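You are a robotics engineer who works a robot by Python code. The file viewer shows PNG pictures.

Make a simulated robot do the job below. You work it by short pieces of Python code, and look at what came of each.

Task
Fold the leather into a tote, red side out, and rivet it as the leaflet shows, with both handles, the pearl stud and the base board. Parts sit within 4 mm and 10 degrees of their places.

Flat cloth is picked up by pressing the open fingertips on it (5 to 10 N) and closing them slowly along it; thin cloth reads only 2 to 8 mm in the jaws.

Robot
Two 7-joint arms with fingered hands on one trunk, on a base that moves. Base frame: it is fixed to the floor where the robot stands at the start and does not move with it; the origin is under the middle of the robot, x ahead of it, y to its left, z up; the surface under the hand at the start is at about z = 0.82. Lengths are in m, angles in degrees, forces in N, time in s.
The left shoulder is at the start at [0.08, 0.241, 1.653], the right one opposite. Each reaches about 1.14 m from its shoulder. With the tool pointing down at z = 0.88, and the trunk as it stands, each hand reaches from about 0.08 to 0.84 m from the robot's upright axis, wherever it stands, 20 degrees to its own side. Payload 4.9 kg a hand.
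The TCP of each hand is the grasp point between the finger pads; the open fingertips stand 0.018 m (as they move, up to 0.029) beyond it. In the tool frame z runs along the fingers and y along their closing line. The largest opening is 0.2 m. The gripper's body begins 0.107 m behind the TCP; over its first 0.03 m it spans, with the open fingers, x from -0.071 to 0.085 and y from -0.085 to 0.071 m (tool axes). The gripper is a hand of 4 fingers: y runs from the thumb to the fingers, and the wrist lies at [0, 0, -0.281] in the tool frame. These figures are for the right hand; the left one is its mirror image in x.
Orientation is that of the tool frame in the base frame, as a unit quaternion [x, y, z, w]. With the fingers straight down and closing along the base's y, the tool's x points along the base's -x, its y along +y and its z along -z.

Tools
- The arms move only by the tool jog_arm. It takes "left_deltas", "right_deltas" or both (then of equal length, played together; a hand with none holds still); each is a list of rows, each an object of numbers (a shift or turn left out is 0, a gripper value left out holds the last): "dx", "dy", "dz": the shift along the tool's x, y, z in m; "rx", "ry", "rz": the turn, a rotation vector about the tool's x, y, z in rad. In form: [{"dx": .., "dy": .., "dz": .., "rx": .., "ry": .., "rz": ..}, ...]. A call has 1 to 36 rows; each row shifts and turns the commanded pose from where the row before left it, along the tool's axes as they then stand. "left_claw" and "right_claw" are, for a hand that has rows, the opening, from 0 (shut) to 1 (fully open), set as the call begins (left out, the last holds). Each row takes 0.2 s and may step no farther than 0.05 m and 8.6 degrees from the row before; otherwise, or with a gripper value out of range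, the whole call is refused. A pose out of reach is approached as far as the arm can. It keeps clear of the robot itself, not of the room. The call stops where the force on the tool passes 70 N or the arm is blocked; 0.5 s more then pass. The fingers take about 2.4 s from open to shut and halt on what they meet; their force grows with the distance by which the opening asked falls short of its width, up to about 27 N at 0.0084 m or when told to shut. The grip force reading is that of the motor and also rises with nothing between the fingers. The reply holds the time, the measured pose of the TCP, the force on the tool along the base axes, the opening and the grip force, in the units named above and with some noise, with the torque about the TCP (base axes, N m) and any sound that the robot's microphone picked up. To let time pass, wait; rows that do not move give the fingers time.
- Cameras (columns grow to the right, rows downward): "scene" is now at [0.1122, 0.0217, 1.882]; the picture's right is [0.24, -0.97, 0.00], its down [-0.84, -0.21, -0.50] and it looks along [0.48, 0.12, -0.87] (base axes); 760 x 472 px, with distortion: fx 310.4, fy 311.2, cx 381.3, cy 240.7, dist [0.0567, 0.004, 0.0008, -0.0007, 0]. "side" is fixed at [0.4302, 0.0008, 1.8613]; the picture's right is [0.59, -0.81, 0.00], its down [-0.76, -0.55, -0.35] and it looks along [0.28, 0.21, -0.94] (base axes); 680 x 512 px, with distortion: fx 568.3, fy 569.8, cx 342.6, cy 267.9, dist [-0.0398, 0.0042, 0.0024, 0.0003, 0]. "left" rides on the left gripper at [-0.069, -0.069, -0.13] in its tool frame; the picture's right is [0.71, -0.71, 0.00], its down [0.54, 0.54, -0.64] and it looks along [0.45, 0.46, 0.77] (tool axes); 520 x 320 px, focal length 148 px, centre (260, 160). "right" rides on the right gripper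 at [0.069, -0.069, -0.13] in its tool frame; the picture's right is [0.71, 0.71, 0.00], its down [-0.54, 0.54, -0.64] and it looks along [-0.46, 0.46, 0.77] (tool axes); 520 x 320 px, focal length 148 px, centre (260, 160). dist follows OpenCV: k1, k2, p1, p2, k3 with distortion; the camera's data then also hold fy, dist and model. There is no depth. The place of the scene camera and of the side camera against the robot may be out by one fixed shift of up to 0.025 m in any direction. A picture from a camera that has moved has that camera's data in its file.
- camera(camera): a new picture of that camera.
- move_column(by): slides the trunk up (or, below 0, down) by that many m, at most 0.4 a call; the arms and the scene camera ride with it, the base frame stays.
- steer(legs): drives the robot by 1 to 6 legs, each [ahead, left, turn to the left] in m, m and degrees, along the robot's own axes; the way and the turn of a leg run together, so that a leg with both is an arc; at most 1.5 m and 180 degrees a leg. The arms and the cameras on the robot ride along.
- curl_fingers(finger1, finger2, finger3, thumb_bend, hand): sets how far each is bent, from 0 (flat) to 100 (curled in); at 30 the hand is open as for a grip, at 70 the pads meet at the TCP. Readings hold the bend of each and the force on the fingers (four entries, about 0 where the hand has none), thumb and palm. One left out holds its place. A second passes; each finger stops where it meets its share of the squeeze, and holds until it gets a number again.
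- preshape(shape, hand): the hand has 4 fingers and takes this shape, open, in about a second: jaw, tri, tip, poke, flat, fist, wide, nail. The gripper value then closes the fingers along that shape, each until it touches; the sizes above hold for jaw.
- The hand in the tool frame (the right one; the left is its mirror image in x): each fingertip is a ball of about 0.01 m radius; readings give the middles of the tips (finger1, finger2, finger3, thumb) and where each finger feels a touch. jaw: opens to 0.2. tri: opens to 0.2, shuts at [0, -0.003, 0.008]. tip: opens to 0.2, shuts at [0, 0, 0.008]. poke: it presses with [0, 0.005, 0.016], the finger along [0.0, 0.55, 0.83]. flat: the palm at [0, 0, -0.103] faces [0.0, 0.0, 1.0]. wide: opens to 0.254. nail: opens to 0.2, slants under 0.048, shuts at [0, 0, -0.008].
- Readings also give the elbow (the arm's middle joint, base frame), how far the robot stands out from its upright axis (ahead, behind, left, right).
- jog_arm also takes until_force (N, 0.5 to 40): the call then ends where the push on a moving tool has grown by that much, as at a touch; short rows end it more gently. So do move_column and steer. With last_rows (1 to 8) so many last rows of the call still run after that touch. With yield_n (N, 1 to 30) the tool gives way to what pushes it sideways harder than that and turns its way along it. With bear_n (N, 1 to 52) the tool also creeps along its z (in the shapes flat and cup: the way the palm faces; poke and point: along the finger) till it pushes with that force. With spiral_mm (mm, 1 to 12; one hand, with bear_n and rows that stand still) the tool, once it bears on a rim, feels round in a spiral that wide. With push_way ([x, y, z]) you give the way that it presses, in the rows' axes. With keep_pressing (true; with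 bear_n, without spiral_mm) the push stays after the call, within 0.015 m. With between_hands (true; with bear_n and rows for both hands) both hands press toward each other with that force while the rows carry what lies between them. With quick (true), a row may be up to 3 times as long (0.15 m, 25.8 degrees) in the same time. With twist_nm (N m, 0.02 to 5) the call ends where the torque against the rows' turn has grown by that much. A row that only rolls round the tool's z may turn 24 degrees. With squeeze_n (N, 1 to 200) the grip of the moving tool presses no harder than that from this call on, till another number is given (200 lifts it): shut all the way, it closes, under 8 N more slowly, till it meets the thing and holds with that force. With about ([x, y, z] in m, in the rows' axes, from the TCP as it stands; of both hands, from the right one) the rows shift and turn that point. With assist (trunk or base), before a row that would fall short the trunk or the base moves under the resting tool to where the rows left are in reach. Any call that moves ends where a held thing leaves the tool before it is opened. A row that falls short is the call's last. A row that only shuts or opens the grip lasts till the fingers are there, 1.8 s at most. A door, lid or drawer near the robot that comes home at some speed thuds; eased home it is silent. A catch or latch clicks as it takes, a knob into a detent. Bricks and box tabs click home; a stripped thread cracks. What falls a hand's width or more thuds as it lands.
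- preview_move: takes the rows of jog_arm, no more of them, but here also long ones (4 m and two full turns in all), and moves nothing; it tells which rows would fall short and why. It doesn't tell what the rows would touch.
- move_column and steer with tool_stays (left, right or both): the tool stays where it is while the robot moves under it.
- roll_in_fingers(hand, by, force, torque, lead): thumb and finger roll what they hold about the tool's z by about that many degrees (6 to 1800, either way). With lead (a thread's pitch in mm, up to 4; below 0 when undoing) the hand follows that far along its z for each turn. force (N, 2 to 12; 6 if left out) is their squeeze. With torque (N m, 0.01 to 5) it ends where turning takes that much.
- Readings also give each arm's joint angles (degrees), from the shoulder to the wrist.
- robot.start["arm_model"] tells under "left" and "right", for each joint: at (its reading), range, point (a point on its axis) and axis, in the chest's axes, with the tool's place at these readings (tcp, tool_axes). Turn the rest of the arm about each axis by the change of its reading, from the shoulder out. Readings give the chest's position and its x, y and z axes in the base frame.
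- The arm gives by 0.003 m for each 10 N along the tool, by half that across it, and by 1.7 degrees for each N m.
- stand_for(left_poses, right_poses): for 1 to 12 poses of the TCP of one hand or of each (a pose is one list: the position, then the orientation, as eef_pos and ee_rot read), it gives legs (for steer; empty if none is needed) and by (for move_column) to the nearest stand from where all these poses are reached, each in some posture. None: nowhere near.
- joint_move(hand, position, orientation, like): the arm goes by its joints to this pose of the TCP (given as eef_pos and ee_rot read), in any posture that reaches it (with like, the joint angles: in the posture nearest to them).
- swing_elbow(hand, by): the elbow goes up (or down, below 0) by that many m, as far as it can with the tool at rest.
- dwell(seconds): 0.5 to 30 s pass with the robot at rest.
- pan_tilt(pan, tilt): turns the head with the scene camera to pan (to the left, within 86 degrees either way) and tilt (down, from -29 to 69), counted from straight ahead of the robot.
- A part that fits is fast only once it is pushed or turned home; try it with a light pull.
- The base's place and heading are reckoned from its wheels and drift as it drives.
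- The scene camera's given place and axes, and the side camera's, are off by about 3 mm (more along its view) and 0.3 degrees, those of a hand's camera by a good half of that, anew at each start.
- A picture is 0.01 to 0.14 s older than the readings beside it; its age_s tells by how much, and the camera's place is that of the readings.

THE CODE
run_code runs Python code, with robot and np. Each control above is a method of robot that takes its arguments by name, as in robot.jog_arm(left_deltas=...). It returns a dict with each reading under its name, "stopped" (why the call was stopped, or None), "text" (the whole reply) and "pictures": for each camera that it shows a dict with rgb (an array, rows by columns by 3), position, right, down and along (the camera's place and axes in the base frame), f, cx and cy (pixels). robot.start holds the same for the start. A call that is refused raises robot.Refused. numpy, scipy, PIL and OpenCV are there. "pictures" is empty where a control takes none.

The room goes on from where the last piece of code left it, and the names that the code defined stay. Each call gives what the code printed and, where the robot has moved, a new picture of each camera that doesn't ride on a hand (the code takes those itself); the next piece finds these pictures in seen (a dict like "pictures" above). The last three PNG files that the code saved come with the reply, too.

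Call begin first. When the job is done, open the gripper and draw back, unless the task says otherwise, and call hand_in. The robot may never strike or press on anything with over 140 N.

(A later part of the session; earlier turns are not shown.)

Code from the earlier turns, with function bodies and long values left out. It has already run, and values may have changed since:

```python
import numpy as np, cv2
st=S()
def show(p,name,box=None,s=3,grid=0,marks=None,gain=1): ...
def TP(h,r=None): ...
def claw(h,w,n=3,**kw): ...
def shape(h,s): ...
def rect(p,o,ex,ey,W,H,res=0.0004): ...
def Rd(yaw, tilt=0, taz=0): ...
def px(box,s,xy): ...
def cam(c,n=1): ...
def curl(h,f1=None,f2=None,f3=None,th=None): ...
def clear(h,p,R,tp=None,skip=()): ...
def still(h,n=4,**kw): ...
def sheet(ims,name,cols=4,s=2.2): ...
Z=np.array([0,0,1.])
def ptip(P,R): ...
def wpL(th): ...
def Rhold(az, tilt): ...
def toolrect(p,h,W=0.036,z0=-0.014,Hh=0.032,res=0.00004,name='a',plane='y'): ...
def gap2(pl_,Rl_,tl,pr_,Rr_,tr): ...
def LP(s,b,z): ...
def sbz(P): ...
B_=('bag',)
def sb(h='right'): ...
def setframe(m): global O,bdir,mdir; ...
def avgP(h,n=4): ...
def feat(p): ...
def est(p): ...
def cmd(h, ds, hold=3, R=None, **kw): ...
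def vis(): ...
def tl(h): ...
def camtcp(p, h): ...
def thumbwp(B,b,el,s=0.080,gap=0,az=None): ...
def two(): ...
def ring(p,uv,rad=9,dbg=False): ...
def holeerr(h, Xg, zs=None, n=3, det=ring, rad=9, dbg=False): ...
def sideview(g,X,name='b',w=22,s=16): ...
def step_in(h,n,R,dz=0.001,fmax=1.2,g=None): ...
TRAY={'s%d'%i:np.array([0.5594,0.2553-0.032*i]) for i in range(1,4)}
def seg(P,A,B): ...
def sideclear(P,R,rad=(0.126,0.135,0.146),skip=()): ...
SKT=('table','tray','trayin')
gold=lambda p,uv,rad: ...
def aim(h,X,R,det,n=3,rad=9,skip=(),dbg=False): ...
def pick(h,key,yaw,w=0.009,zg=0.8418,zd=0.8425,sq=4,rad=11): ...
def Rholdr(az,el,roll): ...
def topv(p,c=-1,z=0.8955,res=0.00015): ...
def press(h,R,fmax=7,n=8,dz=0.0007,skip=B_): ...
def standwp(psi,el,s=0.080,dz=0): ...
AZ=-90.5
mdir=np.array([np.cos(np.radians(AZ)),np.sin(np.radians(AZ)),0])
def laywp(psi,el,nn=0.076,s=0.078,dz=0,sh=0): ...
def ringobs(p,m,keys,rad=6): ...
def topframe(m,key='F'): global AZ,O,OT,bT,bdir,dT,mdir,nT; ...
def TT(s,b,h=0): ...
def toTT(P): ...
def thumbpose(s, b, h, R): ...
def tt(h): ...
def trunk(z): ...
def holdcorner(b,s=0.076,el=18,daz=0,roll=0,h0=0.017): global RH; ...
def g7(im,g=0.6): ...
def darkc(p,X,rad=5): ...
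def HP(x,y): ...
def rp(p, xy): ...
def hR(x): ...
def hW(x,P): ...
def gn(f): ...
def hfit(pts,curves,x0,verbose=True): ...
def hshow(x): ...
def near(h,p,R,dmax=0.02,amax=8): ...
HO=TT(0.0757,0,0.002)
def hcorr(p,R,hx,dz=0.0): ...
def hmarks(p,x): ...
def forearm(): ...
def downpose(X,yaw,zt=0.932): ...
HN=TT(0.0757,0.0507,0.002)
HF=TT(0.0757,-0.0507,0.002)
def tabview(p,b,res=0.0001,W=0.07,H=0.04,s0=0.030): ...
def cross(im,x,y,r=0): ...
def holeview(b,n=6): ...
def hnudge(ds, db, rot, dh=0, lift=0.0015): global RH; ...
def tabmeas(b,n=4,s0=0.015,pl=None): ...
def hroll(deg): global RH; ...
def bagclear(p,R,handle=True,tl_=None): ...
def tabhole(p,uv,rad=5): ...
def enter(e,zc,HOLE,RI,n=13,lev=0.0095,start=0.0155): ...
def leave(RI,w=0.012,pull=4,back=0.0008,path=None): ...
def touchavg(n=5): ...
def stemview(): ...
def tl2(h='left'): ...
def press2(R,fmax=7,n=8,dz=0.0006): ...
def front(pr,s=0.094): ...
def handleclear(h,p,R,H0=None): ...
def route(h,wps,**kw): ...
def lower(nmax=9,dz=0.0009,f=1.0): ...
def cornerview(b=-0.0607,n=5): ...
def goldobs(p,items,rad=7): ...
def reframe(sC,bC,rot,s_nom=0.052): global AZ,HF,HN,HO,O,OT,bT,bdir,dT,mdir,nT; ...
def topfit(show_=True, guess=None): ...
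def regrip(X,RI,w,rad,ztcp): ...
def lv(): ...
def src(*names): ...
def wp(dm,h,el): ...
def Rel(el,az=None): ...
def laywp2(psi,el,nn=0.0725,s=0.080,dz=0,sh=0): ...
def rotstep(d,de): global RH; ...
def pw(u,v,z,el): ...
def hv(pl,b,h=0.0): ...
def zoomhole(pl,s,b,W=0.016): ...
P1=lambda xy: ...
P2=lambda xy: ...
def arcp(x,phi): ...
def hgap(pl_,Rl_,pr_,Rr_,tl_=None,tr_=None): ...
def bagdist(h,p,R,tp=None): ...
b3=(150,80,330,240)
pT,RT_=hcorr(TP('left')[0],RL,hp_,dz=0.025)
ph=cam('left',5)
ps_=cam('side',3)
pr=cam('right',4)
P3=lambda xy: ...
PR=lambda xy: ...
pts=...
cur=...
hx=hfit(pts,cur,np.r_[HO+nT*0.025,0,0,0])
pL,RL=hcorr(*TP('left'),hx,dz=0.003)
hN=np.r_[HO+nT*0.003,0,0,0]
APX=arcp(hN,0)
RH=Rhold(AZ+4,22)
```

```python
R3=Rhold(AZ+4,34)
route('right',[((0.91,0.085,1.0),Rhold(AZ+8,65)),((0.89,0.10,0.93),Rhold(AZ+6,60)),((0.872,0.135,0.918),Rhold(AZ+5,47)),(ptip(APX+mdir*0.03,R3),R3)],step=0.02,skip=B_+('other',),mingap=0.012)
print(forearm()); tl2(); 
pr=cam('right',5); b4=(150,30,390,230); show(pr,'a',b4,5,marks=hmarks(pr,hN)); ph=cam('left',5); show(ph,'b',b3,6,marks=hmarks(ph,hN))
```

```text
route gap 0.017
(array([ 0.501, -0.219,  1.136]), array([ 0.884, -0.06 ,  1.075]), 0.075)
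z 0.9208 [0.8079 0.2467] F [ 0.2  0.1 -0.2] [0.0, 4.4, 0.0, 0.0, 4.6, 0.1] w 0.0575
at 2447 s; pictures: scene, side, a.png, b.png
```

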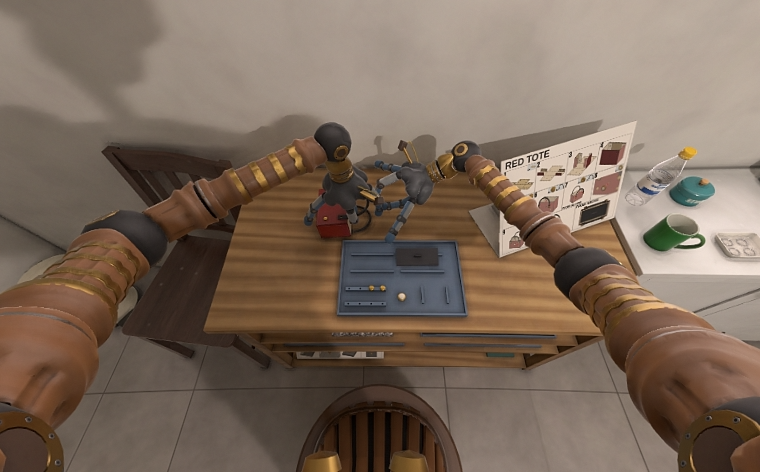

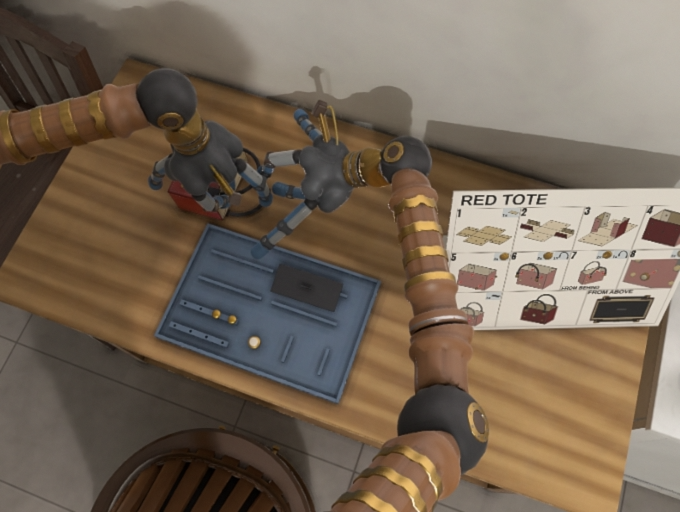

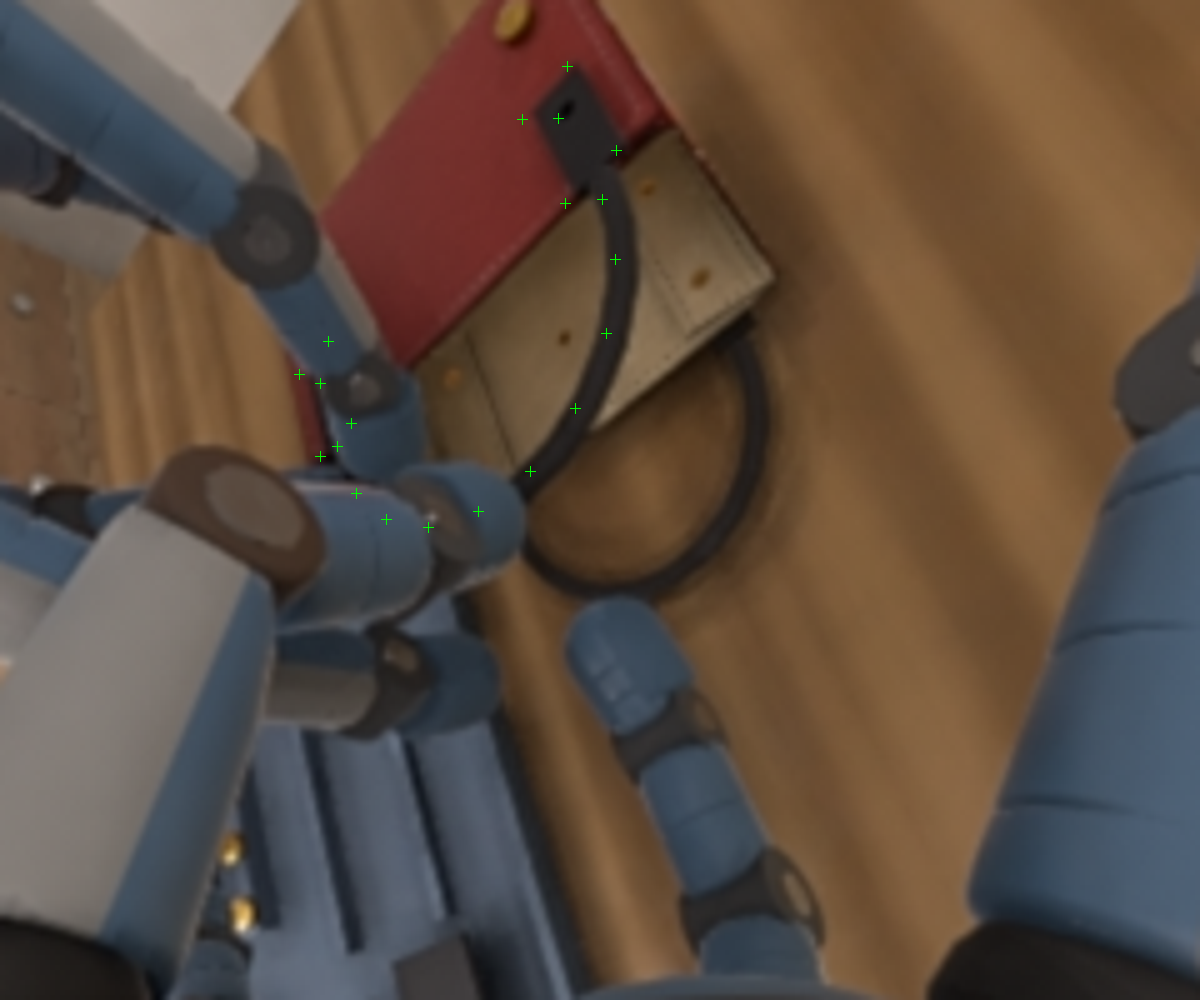

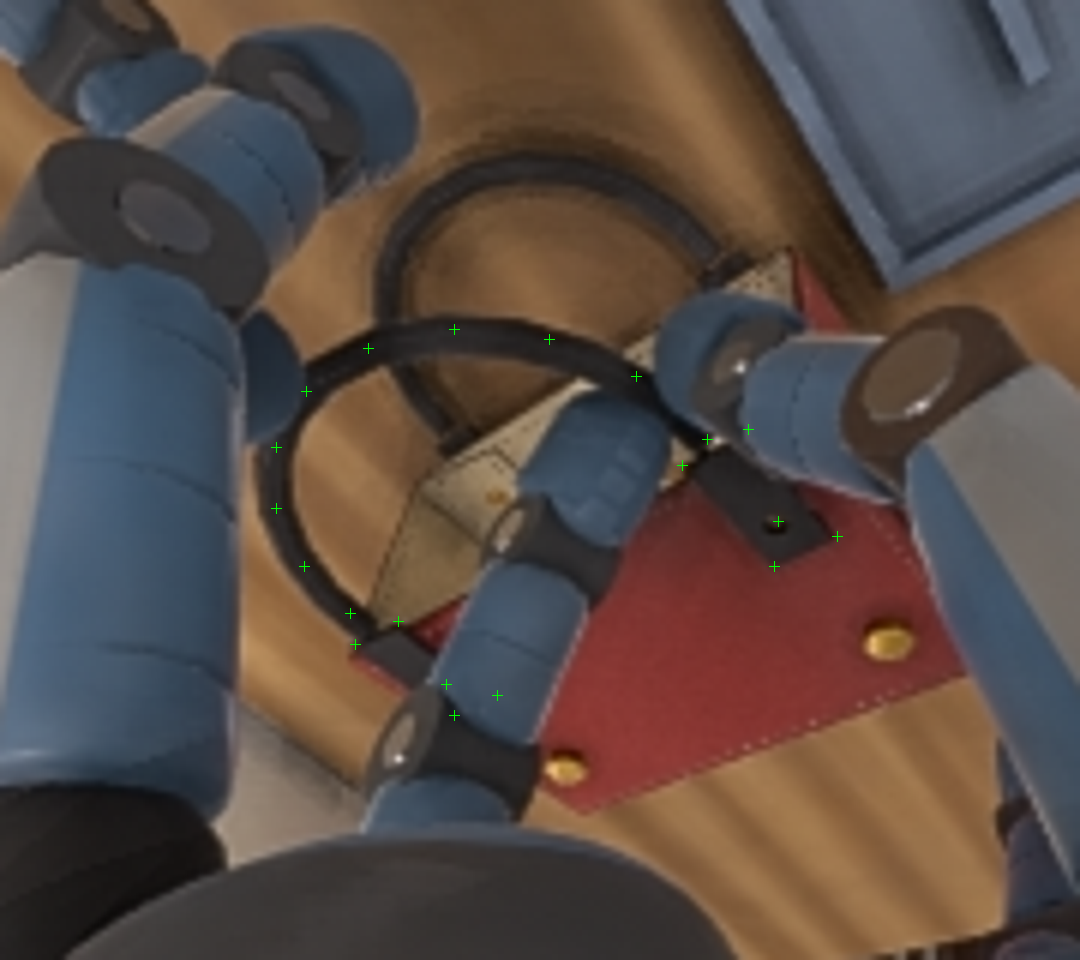

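```python
P4=lambda xy: px(b4,5,xy)
pts=[(ph,'n',P3((775,525))),(ph,'nbi',P3((686,467))),(ph,'neo',P3((830,540))),(ph,'nei',P3((777,567))),(ph,'fbo',P3((358,652))),(ph,'fbi',P3((396,627))),(pr,'f',P4((567,108))),(pr,'fei',P4((532,113))),(pr,'feo',P4((578,66))),(pr,'fbo',P4((626,148))),(pr,'fbi',P4((578,194)))]
cur=[(ph,[P3(q) for q in ((620,375),(560,349),(480,334),(400,340),(335,370),(287,424),(275,490),(295,558),(343,612))]),(pr,[P4(q) for q in ((612,190),(622,260),(614,330),(590,400),(550,465))])]
hx=hfit(pts,cur,hN); hshow(hx); print(np.degrees(hx[3:]))
curl('left',f3=8); print(st.r['left_bend'])
pL,RL=hcorr(*TP('left'),hx,dz=0.0003); near('left',pL,RL,dmax=0.009,amax=4); print(bagdist('left',pL,RL))
route('left',[(pL,RL)],step=0.002,skip=B_+('other',),mingap=0.01); still('left',4,skip=B_+('other',)); tl2()
APX=arcp(np.r_[HO,0,0,0],0)
route('right',[(ptip(APX+mdir*0.014,Rhold(AZ+4,27)),Rhold(AZ+4,27)),(ptip(APX,RH),RH)],step=0.006,skip=B_+('other',),mingap=0.012); tl2('right'); tl2()
pr=cam('right',5); hN=np.r_[HO,0,0,0]; show(pr,'a',b4,5,marks=hmarks(pr,hN)); ph=cam('left',5); show(ph,'b',b3,6,marks=hmarks(ph,hN))
```

```text
res [-0.4 -0.2 -1.3  0.2  0.1 -0.1 -1.4  0.3 -0.6 -1.   0.3 -0.8  0.   0.8 -0.2 -0.1 -0.3 -1.3 -0.1 -0.8 -0.7  0.6  0.4  0.3  0.  -0.4 -0.2 -0.2 -0.  -0.5 -0.3
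 -0.4  0.7  0.4 -0.4 -1.4]
near [0.0742 0.0483 0.0029] far [ 0.0747 -0.0531  0.0037] apex [ 0.1558 -0.002   0.0027] [0.8594 0.2063 0.9105]
[ 0.4416 -0.4836 -0.2694]
[44.0, 69.0, 11.0, 70.0]
move 0.0026 m 0.7 deg
(0.0092, [0.0, 0.011, 0.009])
route gap 0.016
z 0.9201 [0.8054 0.2446] F [-0.3 -0.  -0.2] [0.0, 4.5, 0.0, 0.0, 4.7, 0.0] w 0.0575
route gap 0.017
z 0.9120 [0.8584 0.1956] F [ 0.3  0.4 -0.2] [0.0, 0.0, 0.0, 0.0, 0.1, 0.0] w 0.0219
z 0.9200 [0.8055 0.2447] F [-0.4  0.2  0.2] [0.1, 4.4, 0.0, 0.0, 4.6, 0.1] w 0.0575
at 2452 s; pictures: scene, side, a.png, b.png
```

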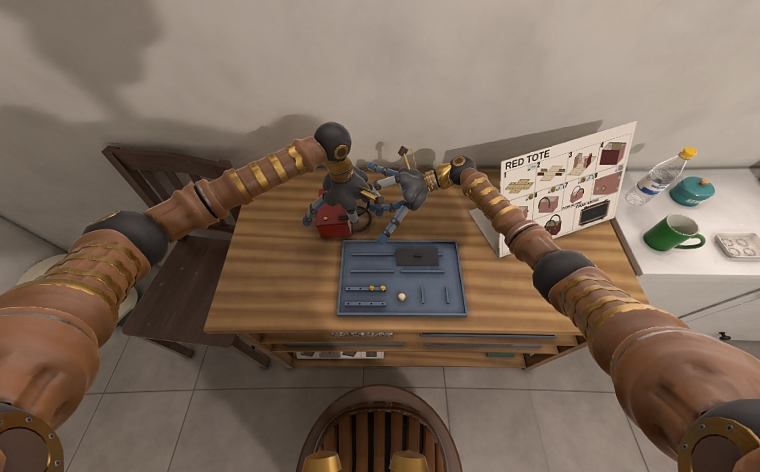

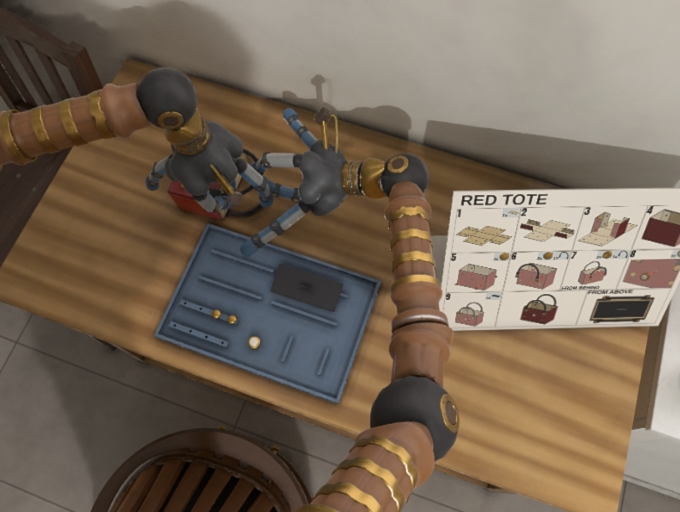

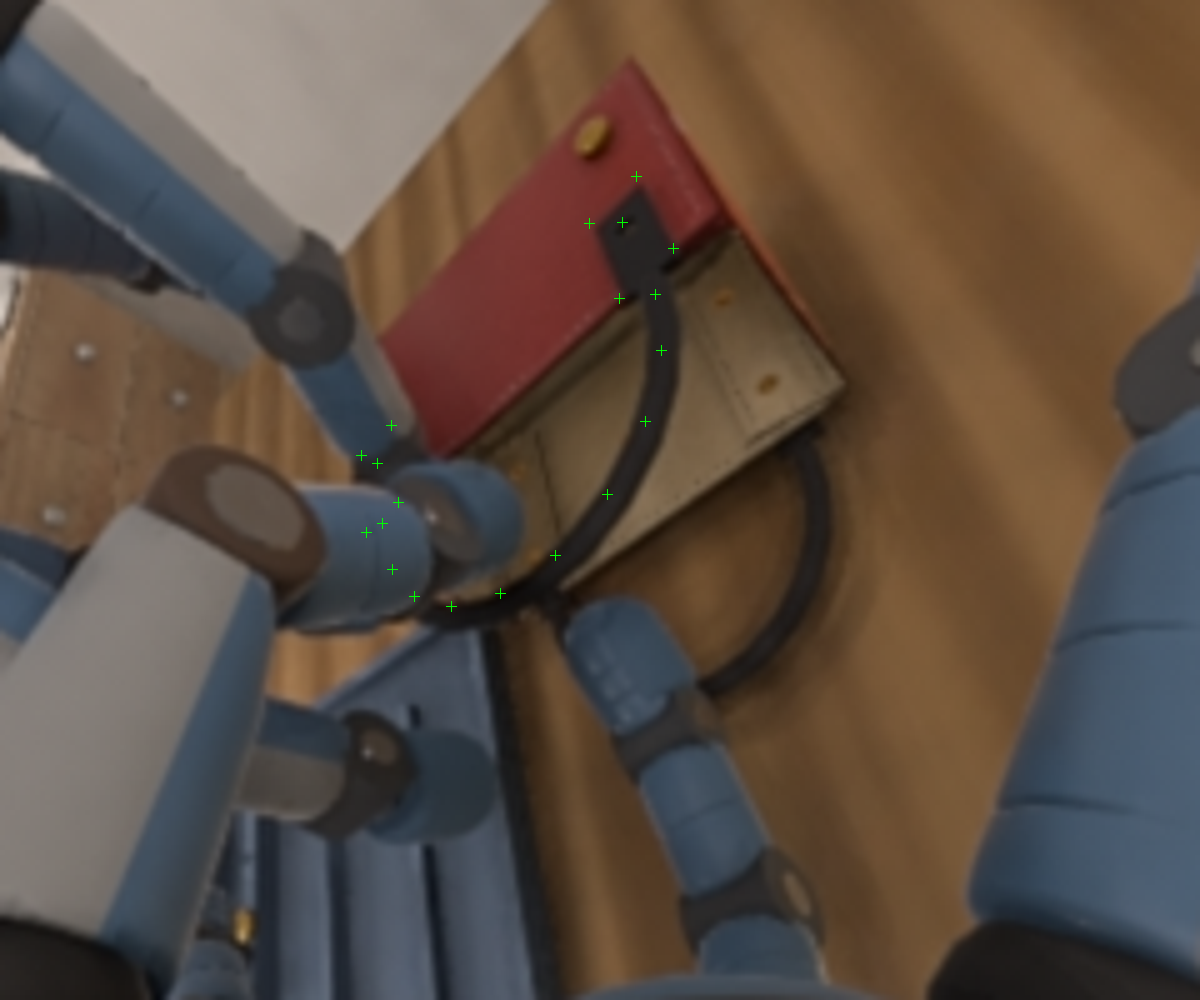

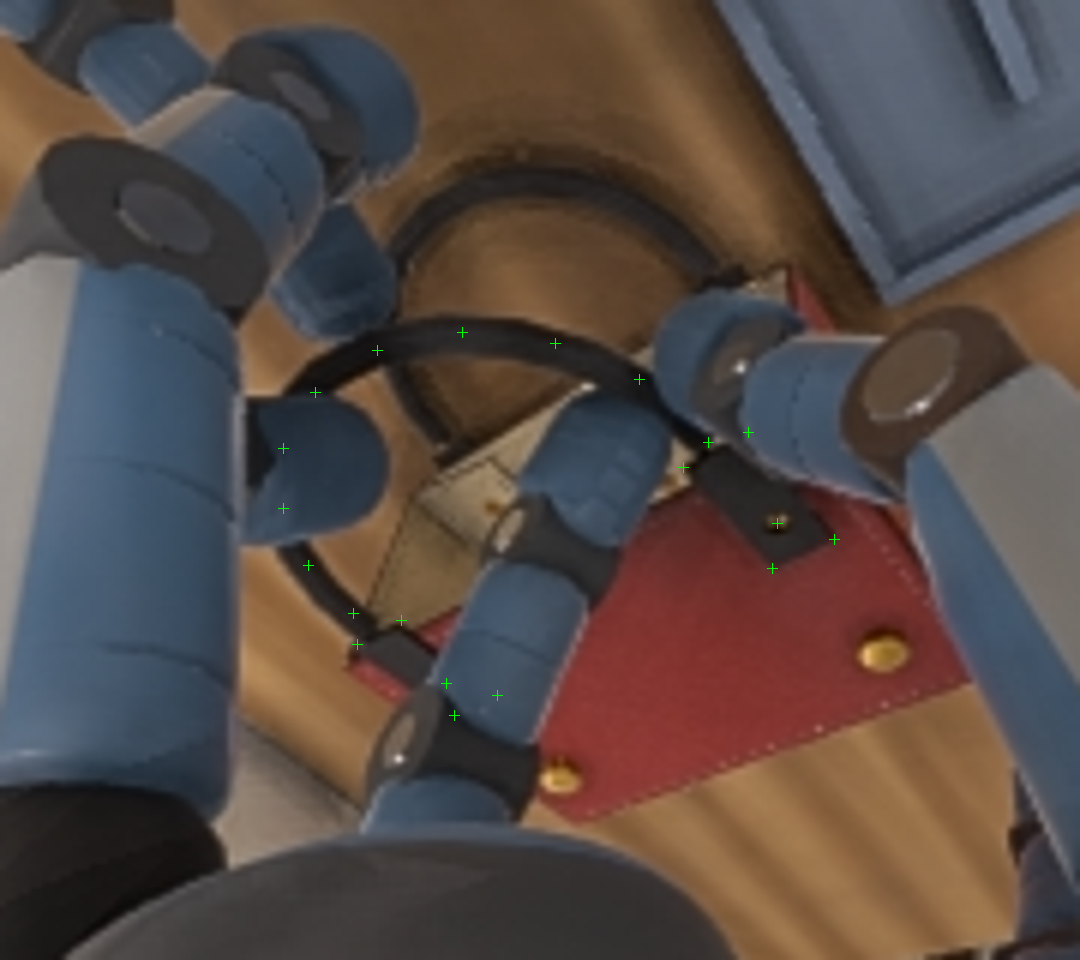

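```python
SK2=B_+('other',)
claw('right',0,n=8,squeeze_n=6,skip=SK2); tl('right'); tl2()
curl('left',f2=65,th=65); print(st.r['left_bend'],st.r['left_finger forces'],np.round(tt('left'),4))
curl('left',f2=65,th=65); print(st.r['left_bend'],st.r['left_finger forces'],np.round(tt('left'),4)); tl('right')
pl_,Rl_=TP('left'); print([hgap(pl_+np.array(d),Rl_,*TP('right'))[0] for d in ((0,0,0),(0,0.002,0.01),(-0.003,0.01,0.025),(-0.008,0.03,0.04),(-0.01,0.07,0.05))])
```

```text
z 0.9120 [0.8582 0.1956] F [-0.3  0.2  0.2] ff 6.0 6.2 w 0.0029 touch [0.0, 0.005, 0.008] [-0.0001, -0.0029, 0.0082]
z 0.9200 [0.8055 0.2446] F [ 0.2 -0.  -0.2] [0.0, 4.6, 0.0, 0.1, 4.4, 0.1] w 0.0575
[44.0, 67.0, 12.0, 68.0] [0.0, 0.0, 0.0, 0.0, 0.1, 0.0] [[-0.0714 -0.0003  0.0173]
 [-0.001   0.0159  0.0086]
 [ 0.1368 -0.0004 -0.0095]
 [ 0.0002 -0.0187  0.0092]]
[44.0, 65.0, 13.0, 65.0] [0.0, 0.0, 0.1, 0.0, 0.0, 0.0] [[-0.0714 -0.0003  0.0173]
 [-0.0006  0.0229  0.0074]
 [ 0.1361 -0.0006 -0.0084]
 [-0.0003 -0.0213  0.0083]]
z 0.9120 [0.8582 0.1955] F [-0.1 -0.2 -0. ] ff 6.2 6.1 w 0.0029 touch [-0.0001, 0.0047, 0.0075] [-0.0008, -0.0027, 0.0079]
[0.0199, 0.0199, 0.0206, 0.0251, 0.0458]
at 2457 s; pictures: scene, side
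```

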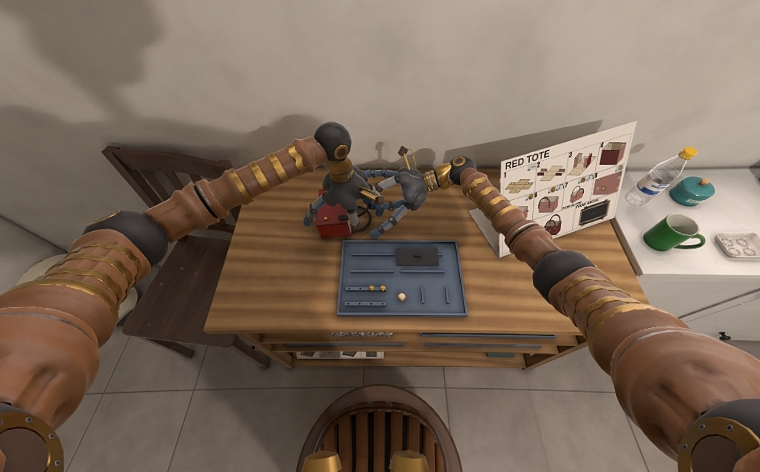

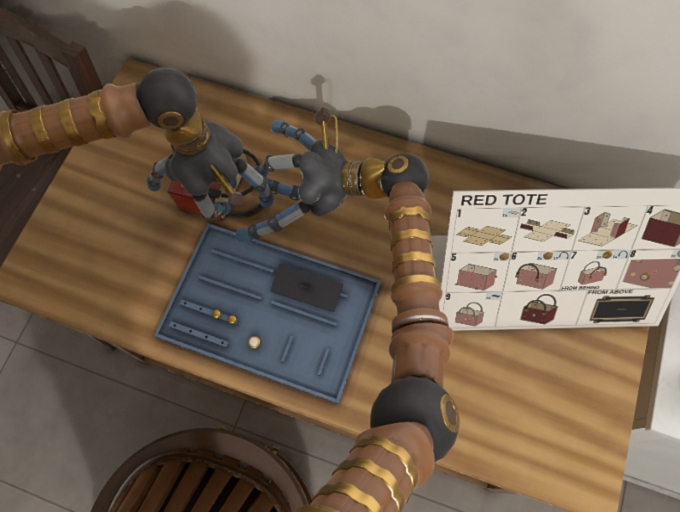

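```python
route('left',[(pl_+[0,0,0.027],Rl_),(pl_+[-0.008,0.03,0.045],Rl_),(pl_+[-0.01,0.08,0.055],Rl_),((0.76,0.46,0.97),Rd(-95,4,0))],step=0.012,skip=SK2,mingap=0.012); tl('right')
shape('left','nail'); claw('left',0.0125,n=5,squeeze_n=200,skip=B_)
route('left',[((0.62,0.44,0.94),Rd(-78,10,0))],step=0.03,skip=B_); trunk(1.51); tl('right')
for k in ('l2','l3'):
    for yaw in (-60,-70,-78,-85,-95,-105):
        X=np.r_[TRAY[k],0.8418]; print(k,yaw,round(sideclear(X,Rd(yaw),skip=(k,)),4),hgap(X,Rd(yaw),*TP('right'))[0],hgap(X+Rd(yaw).apply([0.018,0,0])+Z*0.035,Rd(yaw),*TP('right'))[0],end=' | ')
    print()
```

```text
route gap 0.019
z 0.9121 [0.8593 0.1955] F [ 0.  -0.1 -0.1] ff 6.4 6.4 w 0.0032 touch [-0.0001, 0.0053, 0.0082] [0.0, -0.0022, 0.0084]
route gap 0.118
z 0.9117 [0.8598 0.1953] F [-0.  -0.1  0.4] ff 6.1 6.1 w 0.0025 touch [-0.0002, 0.005, 0.0082] [0.0003, -0.0029, 0.0078]
l2 -60 -0.0162 0.0692 0.0841 | l2 -70 -0.0031 0.0604 0.0725 | l2 -78 0.016 0.0553 0.0642 | l2 -85 0.0183 0.0526 0.0581 | l2 -95 0.0183 0.052 0.0517 | l2 -105 0.0145 0.0553 0.0492 | 
l3 -60 -0.0162 0.061 0.0719 | l3 -70 -0.0123 0.0559 0.0624 | l3 -78 -0.011 0.0544 0.0566 | l3 -85 -0.0133 0.0552 0.0533 | l3 -95 -0.0133 0.058 0.0509 | l3 -105 -0.0095 0.0638 0.0516 |
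at 2472 s; pictures: scene, side
```

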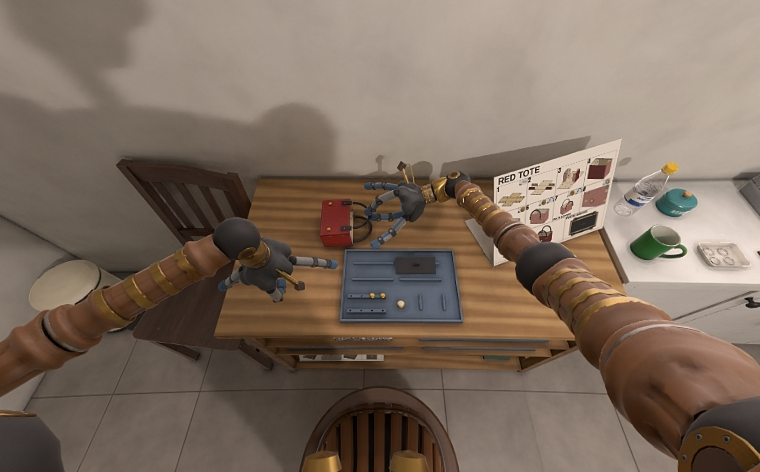

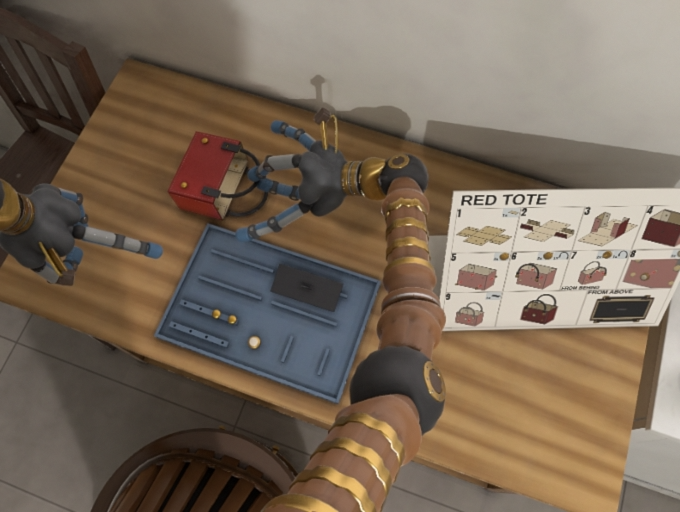

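```python
route('left',[((0.60,0.33,0.905),Rd(-78,4,0)),((0.60,0.23,0.885),Rd(-78))],step=0.025,skip=B_+SKT)
RP=pick('left','l2',-78,w=0.0125,rad=13); print(np.round(tt('left'),4))
show(cam('left',4),'a',(215,100,305,190),9); tl('right')
```

```text
route gap 0.077
aim [[2.5, -18.1], [2.2, -18.2], [2.7, -17.3]] [0.6046 0.1905 0.8425] 0.8543
z 0.8413 [0.6029 0.1912] F [-0.1 -0.4  0.1] ff 0.0 0.0 w 0.0126 touch None None
z 0.8414 [0.603  0.1912] F [-0.1  0.2  0.6] ff 3.9 3.7 w 0.0081 touch [0.0013, 0.0078, 0.0001] [0.0006, -0.0076, -0.0004]
z 0.8425 [0.6039 0.1906] F [-1.  0.  2.] ff 4.5 4.9 w 0.0082 touch [0.001, 0.0078, 0.0] [0.0001, -0.0067, 0.0002]
[0.1, 4.5, 0.0, 0.1, 4.9, 0.0]
z 0.8768 [0.603  0.1922] F [ 0.2 -0.1 -0.3] ff 3.2 3.2 w 0.0082 touch [0.0001, 0.0076, -0.0003] [0.0002, -0.0073, -0.0001]
[[-0.1259  0.0005  0.0014]
 [-0.0009  0.0149 -0.0074]
 [ 0.1324  0.0005 -0.0019]
 [-0.0007 -0.013  -0.0073]]
z 0.9119 [0.8587 0.1956] F [ 0.   0.2 -0.3] ff 6.5 6.5 w 0.003 touch [-0.0003, 0.0054, 0.0086] [0.0003, -0.0027, 0.008]
at 2488 s; pictures: scene, side, a.png
```

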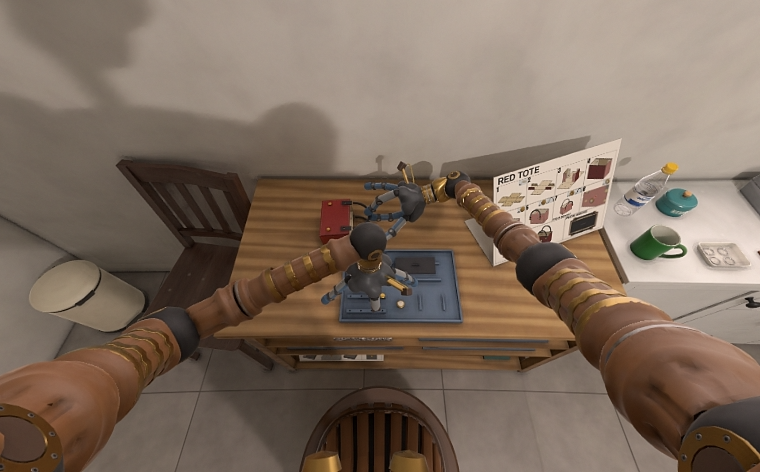

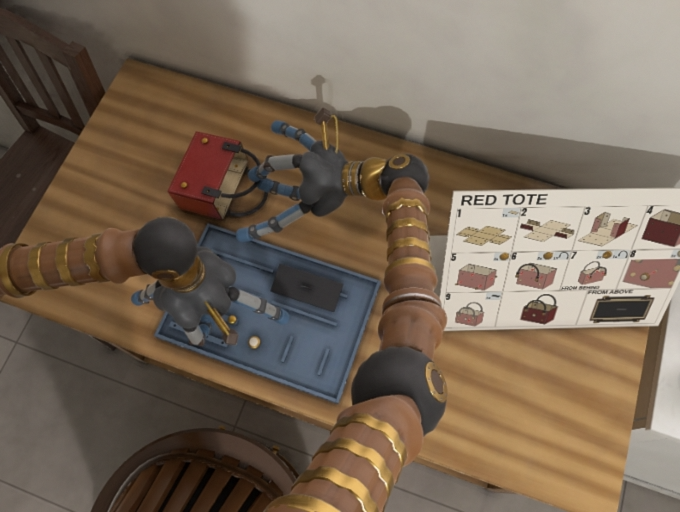

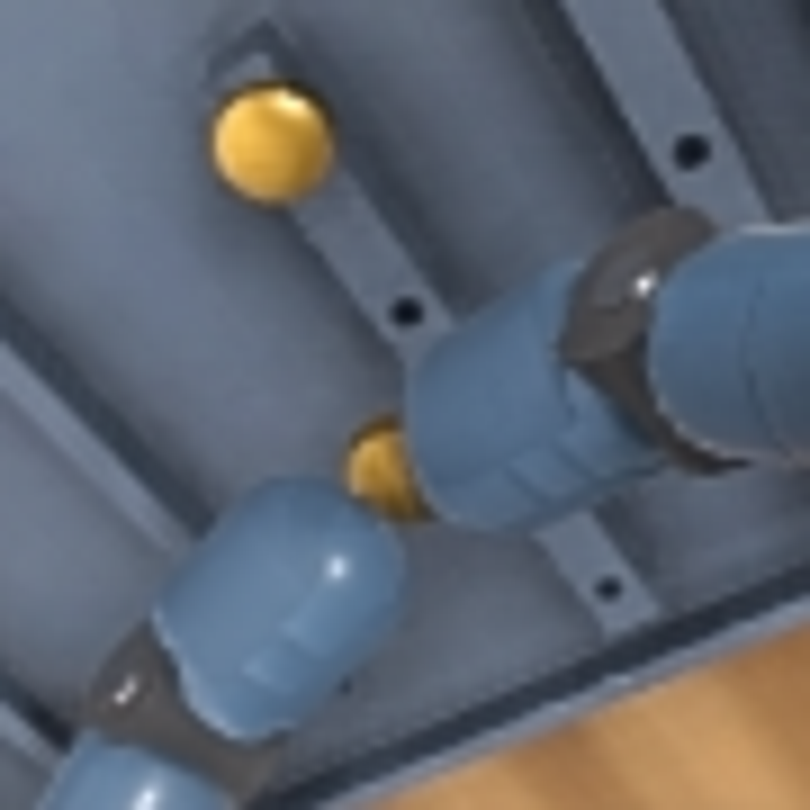

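```python
route('left',[((0.60,0.33,0.91),Rd(-78,4,0)),((0.62,0.44,0.945),Rd(-78,10,0))],step=0.02,skip=B_+SKT); trunk(1.45); tl('right')
pf,Rf=downpose(HF,-48,0.945); pn,Rn=downpose(HN,-138,0.945); print(hgap(pf,Rf,*TP('right')),hgap(pn,Rn,*TP('right')),hgap((pf+pn)/2+[0,0.04,0.01],Rd(-93),*TP('right')),handleclear('left',pn,Rn),handleclear('left',pf,Rf))
```

```text
route gap 0.066
z 0.9122 [0.8592 0.1959] F [ 0.1 -0.3  0.5] ff 6.3 6.2 w 0.0027 touch [0.0003, 0.0051, 0.0095] [-0.0004, -0.0033, 0.0081]
(0.0725, [-0.126, 0.0, 0.001], [0.116, 0.0, 0.006]) (0.0292, [-0.123, 0.0, -0.013], [0.0, -0.033, -0.011]) (0.0469, [-0.126, 0.0, 0.001], [0.0, -0.022, -0.002]) (0.0265, 6, [-0.126, 0.0, 0.001]) (0.0882, 6, [-0.126, 0.0, 0.001])
at 2493 s; pictures: scene, side
```

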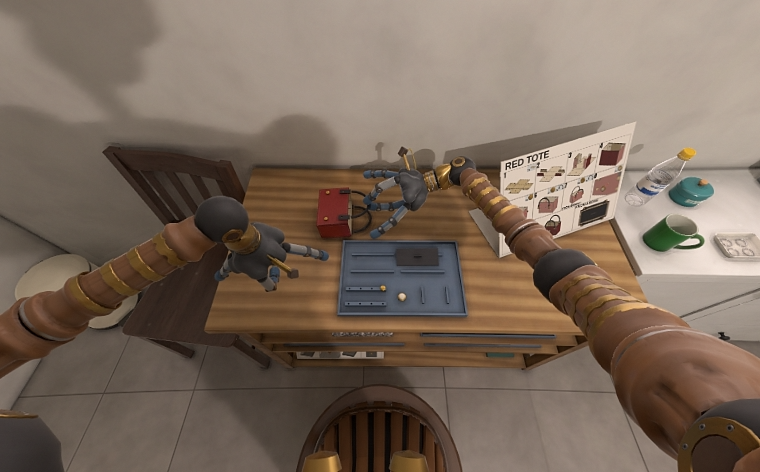

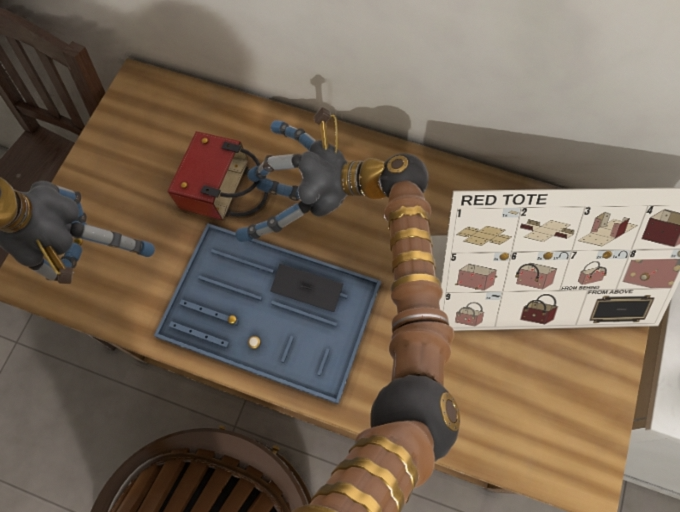

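```python
pf,Rf=downpose(HF,-48,0.936); pn,Rn=downpose(HN,-138,0.938); mid=((pf+pn)/2+[0,0.04,0.015],Rd(-93))
route('left',[((0.64,0.45,0.965),Rd(-70,8,0)),((0.78,0.45,0.965),Rd(-55,3,0)),(pf+Z*0.015,Rf),(pf,Rf)],step=0.02,skip=B_); plf=cam('left',8)
route('left',[mid,(pn,Rn)],step=0.02,skip=SK2,mingap=0.012); pln=cam('left',8)
def hv2(pl,b): return cross(cross(g7(rect(pl,TT(0.015,b-0.025,0.002),dT,bT,0.09,0.05,0.0001),0.65),607,250),128,250)
sheet([hv2(plf,-0.0507),hv2(pln,0.0507)],'a',cols=1,s=1.2); tl('right'); tl2()
```

```text
route gap 0.069
route gap 0.002
Traceback (most recent call last):
  File "code324", line 4, in <module>
    route('left',[mid,(pn,Rn)],step=0.02,skip=SK2,mingap=0.012); pln=cam('left',8)
    ~~~~~^^^^^^^^^^^^^^^^^^^^^^^^^^^^^^^^^^^^^^^^^^^^^^^^^^^^^^
  File "code263", line 5, in route
    r=_route(h,wps,**kw); p,_=TP(h); d=np.linalg.norm(p-np.array(wps[-1][0]))
  File "code194", line 12, in route
    if worst<mingap: raise Exception('hands too near')
                     ^^^^^^^^^^^^^^^^^^^^^^^^^^^^^^^^^
Exception: hands too near
at 2498 s; pictures: scene, side
```

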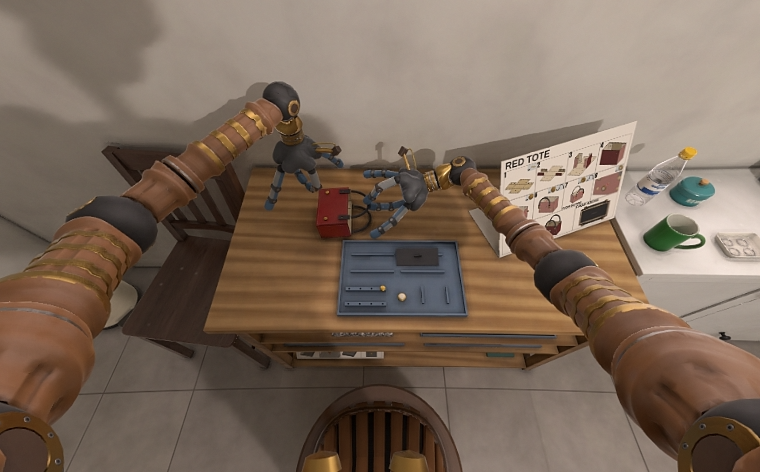

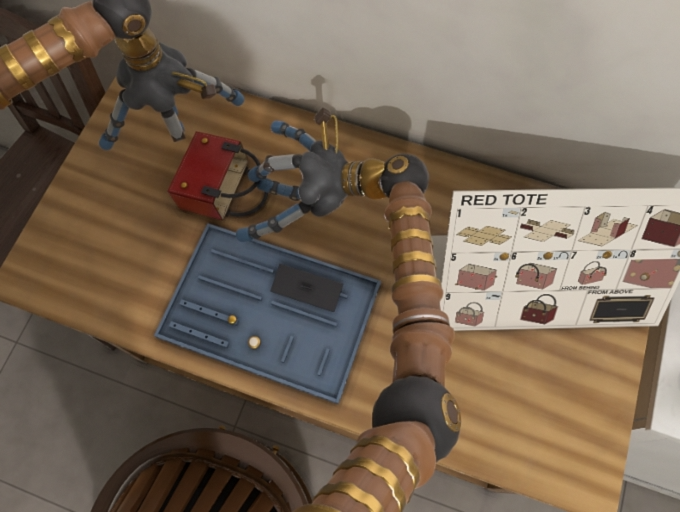

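```python
mids=[(np.array([0.90,0.39,0.95]),Rd(-93)),(pn+[-0.01,0.06,0.012],Rn)]
route('left',mids+[(pn,Rn)],step=0.02,skip=SK2,mingap=0.012); pln=cam('left',8)
def hv2(pl,b): return cross(cross(g7(rect(pl,TT(0.015,b-0.025,0.002),dT,bT,0.09,0.05,0.0001),0.65),607,250),128,250)
sheet([hv2(plf,-0.0507),hv2(pln,0.0507)],'a',cols=1,s=1.2); tl('right'); tl2()
```

```text
route gap 0.028
z 0.9103 [0.8598 0.1953] F [-0.3  0.  -0.2] ff 6.0 5.9 w 0.0023 touch [0.0002, 0.0039, 0.0079] [-0.0001, -0.0032, 0.0083]
z 0.9380 [0.9004 0.2854] F [ 0.   0.1 -0.1] [0.0, 4.0, 0.0, 0.0, 4.0, 0.1] w 0.0079
at 2502 s; pictures: scene, side, a.png
```

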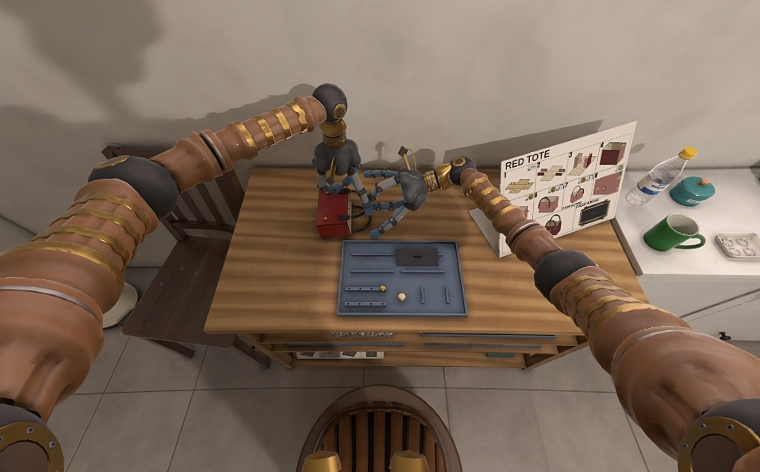

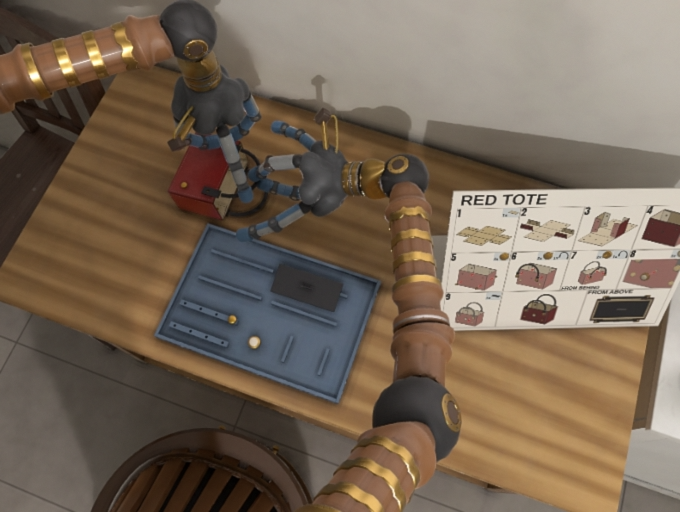

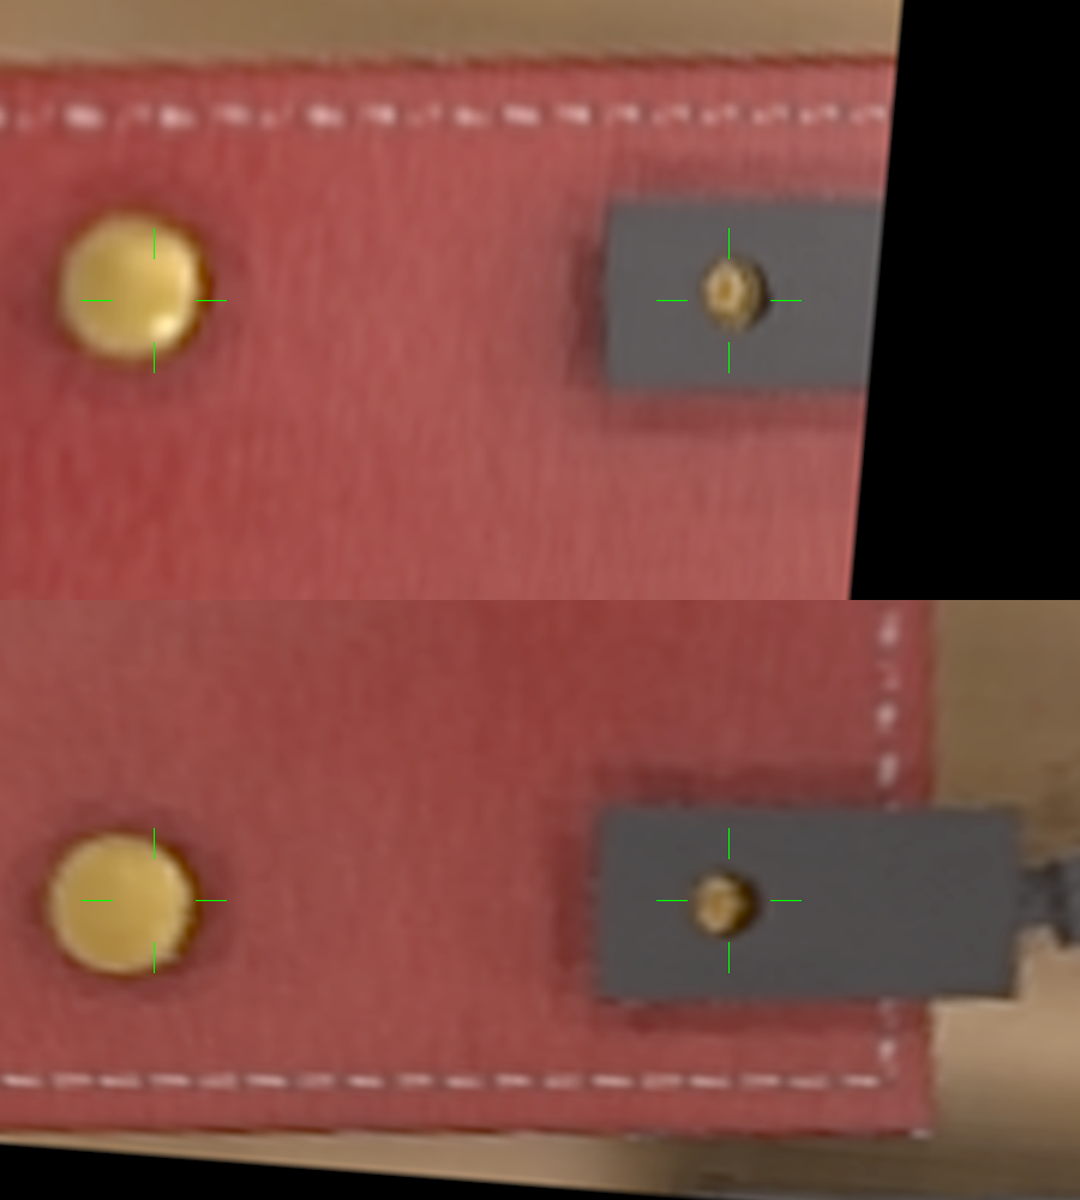

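```python
hnudge(-0.0017,0,0)
pln=cam('left',8); pr=cam('right',6)
sheet([hv2(pln,0.0507)],'a',cols=1,s=1.2); show(pr,'b',(245,45,310,110),14)
```

```text
z 0.9127 [0.8585 0.1961] F [ 0.   0.1 -0.1] ff 5.9 5.9 w 0.0023 touch [0.0001, 0.0037, 0.0086] [-0.0003, -0.0043, 0.0092]
at 2504 s; pictures: scene, side, a.png, b.png
```

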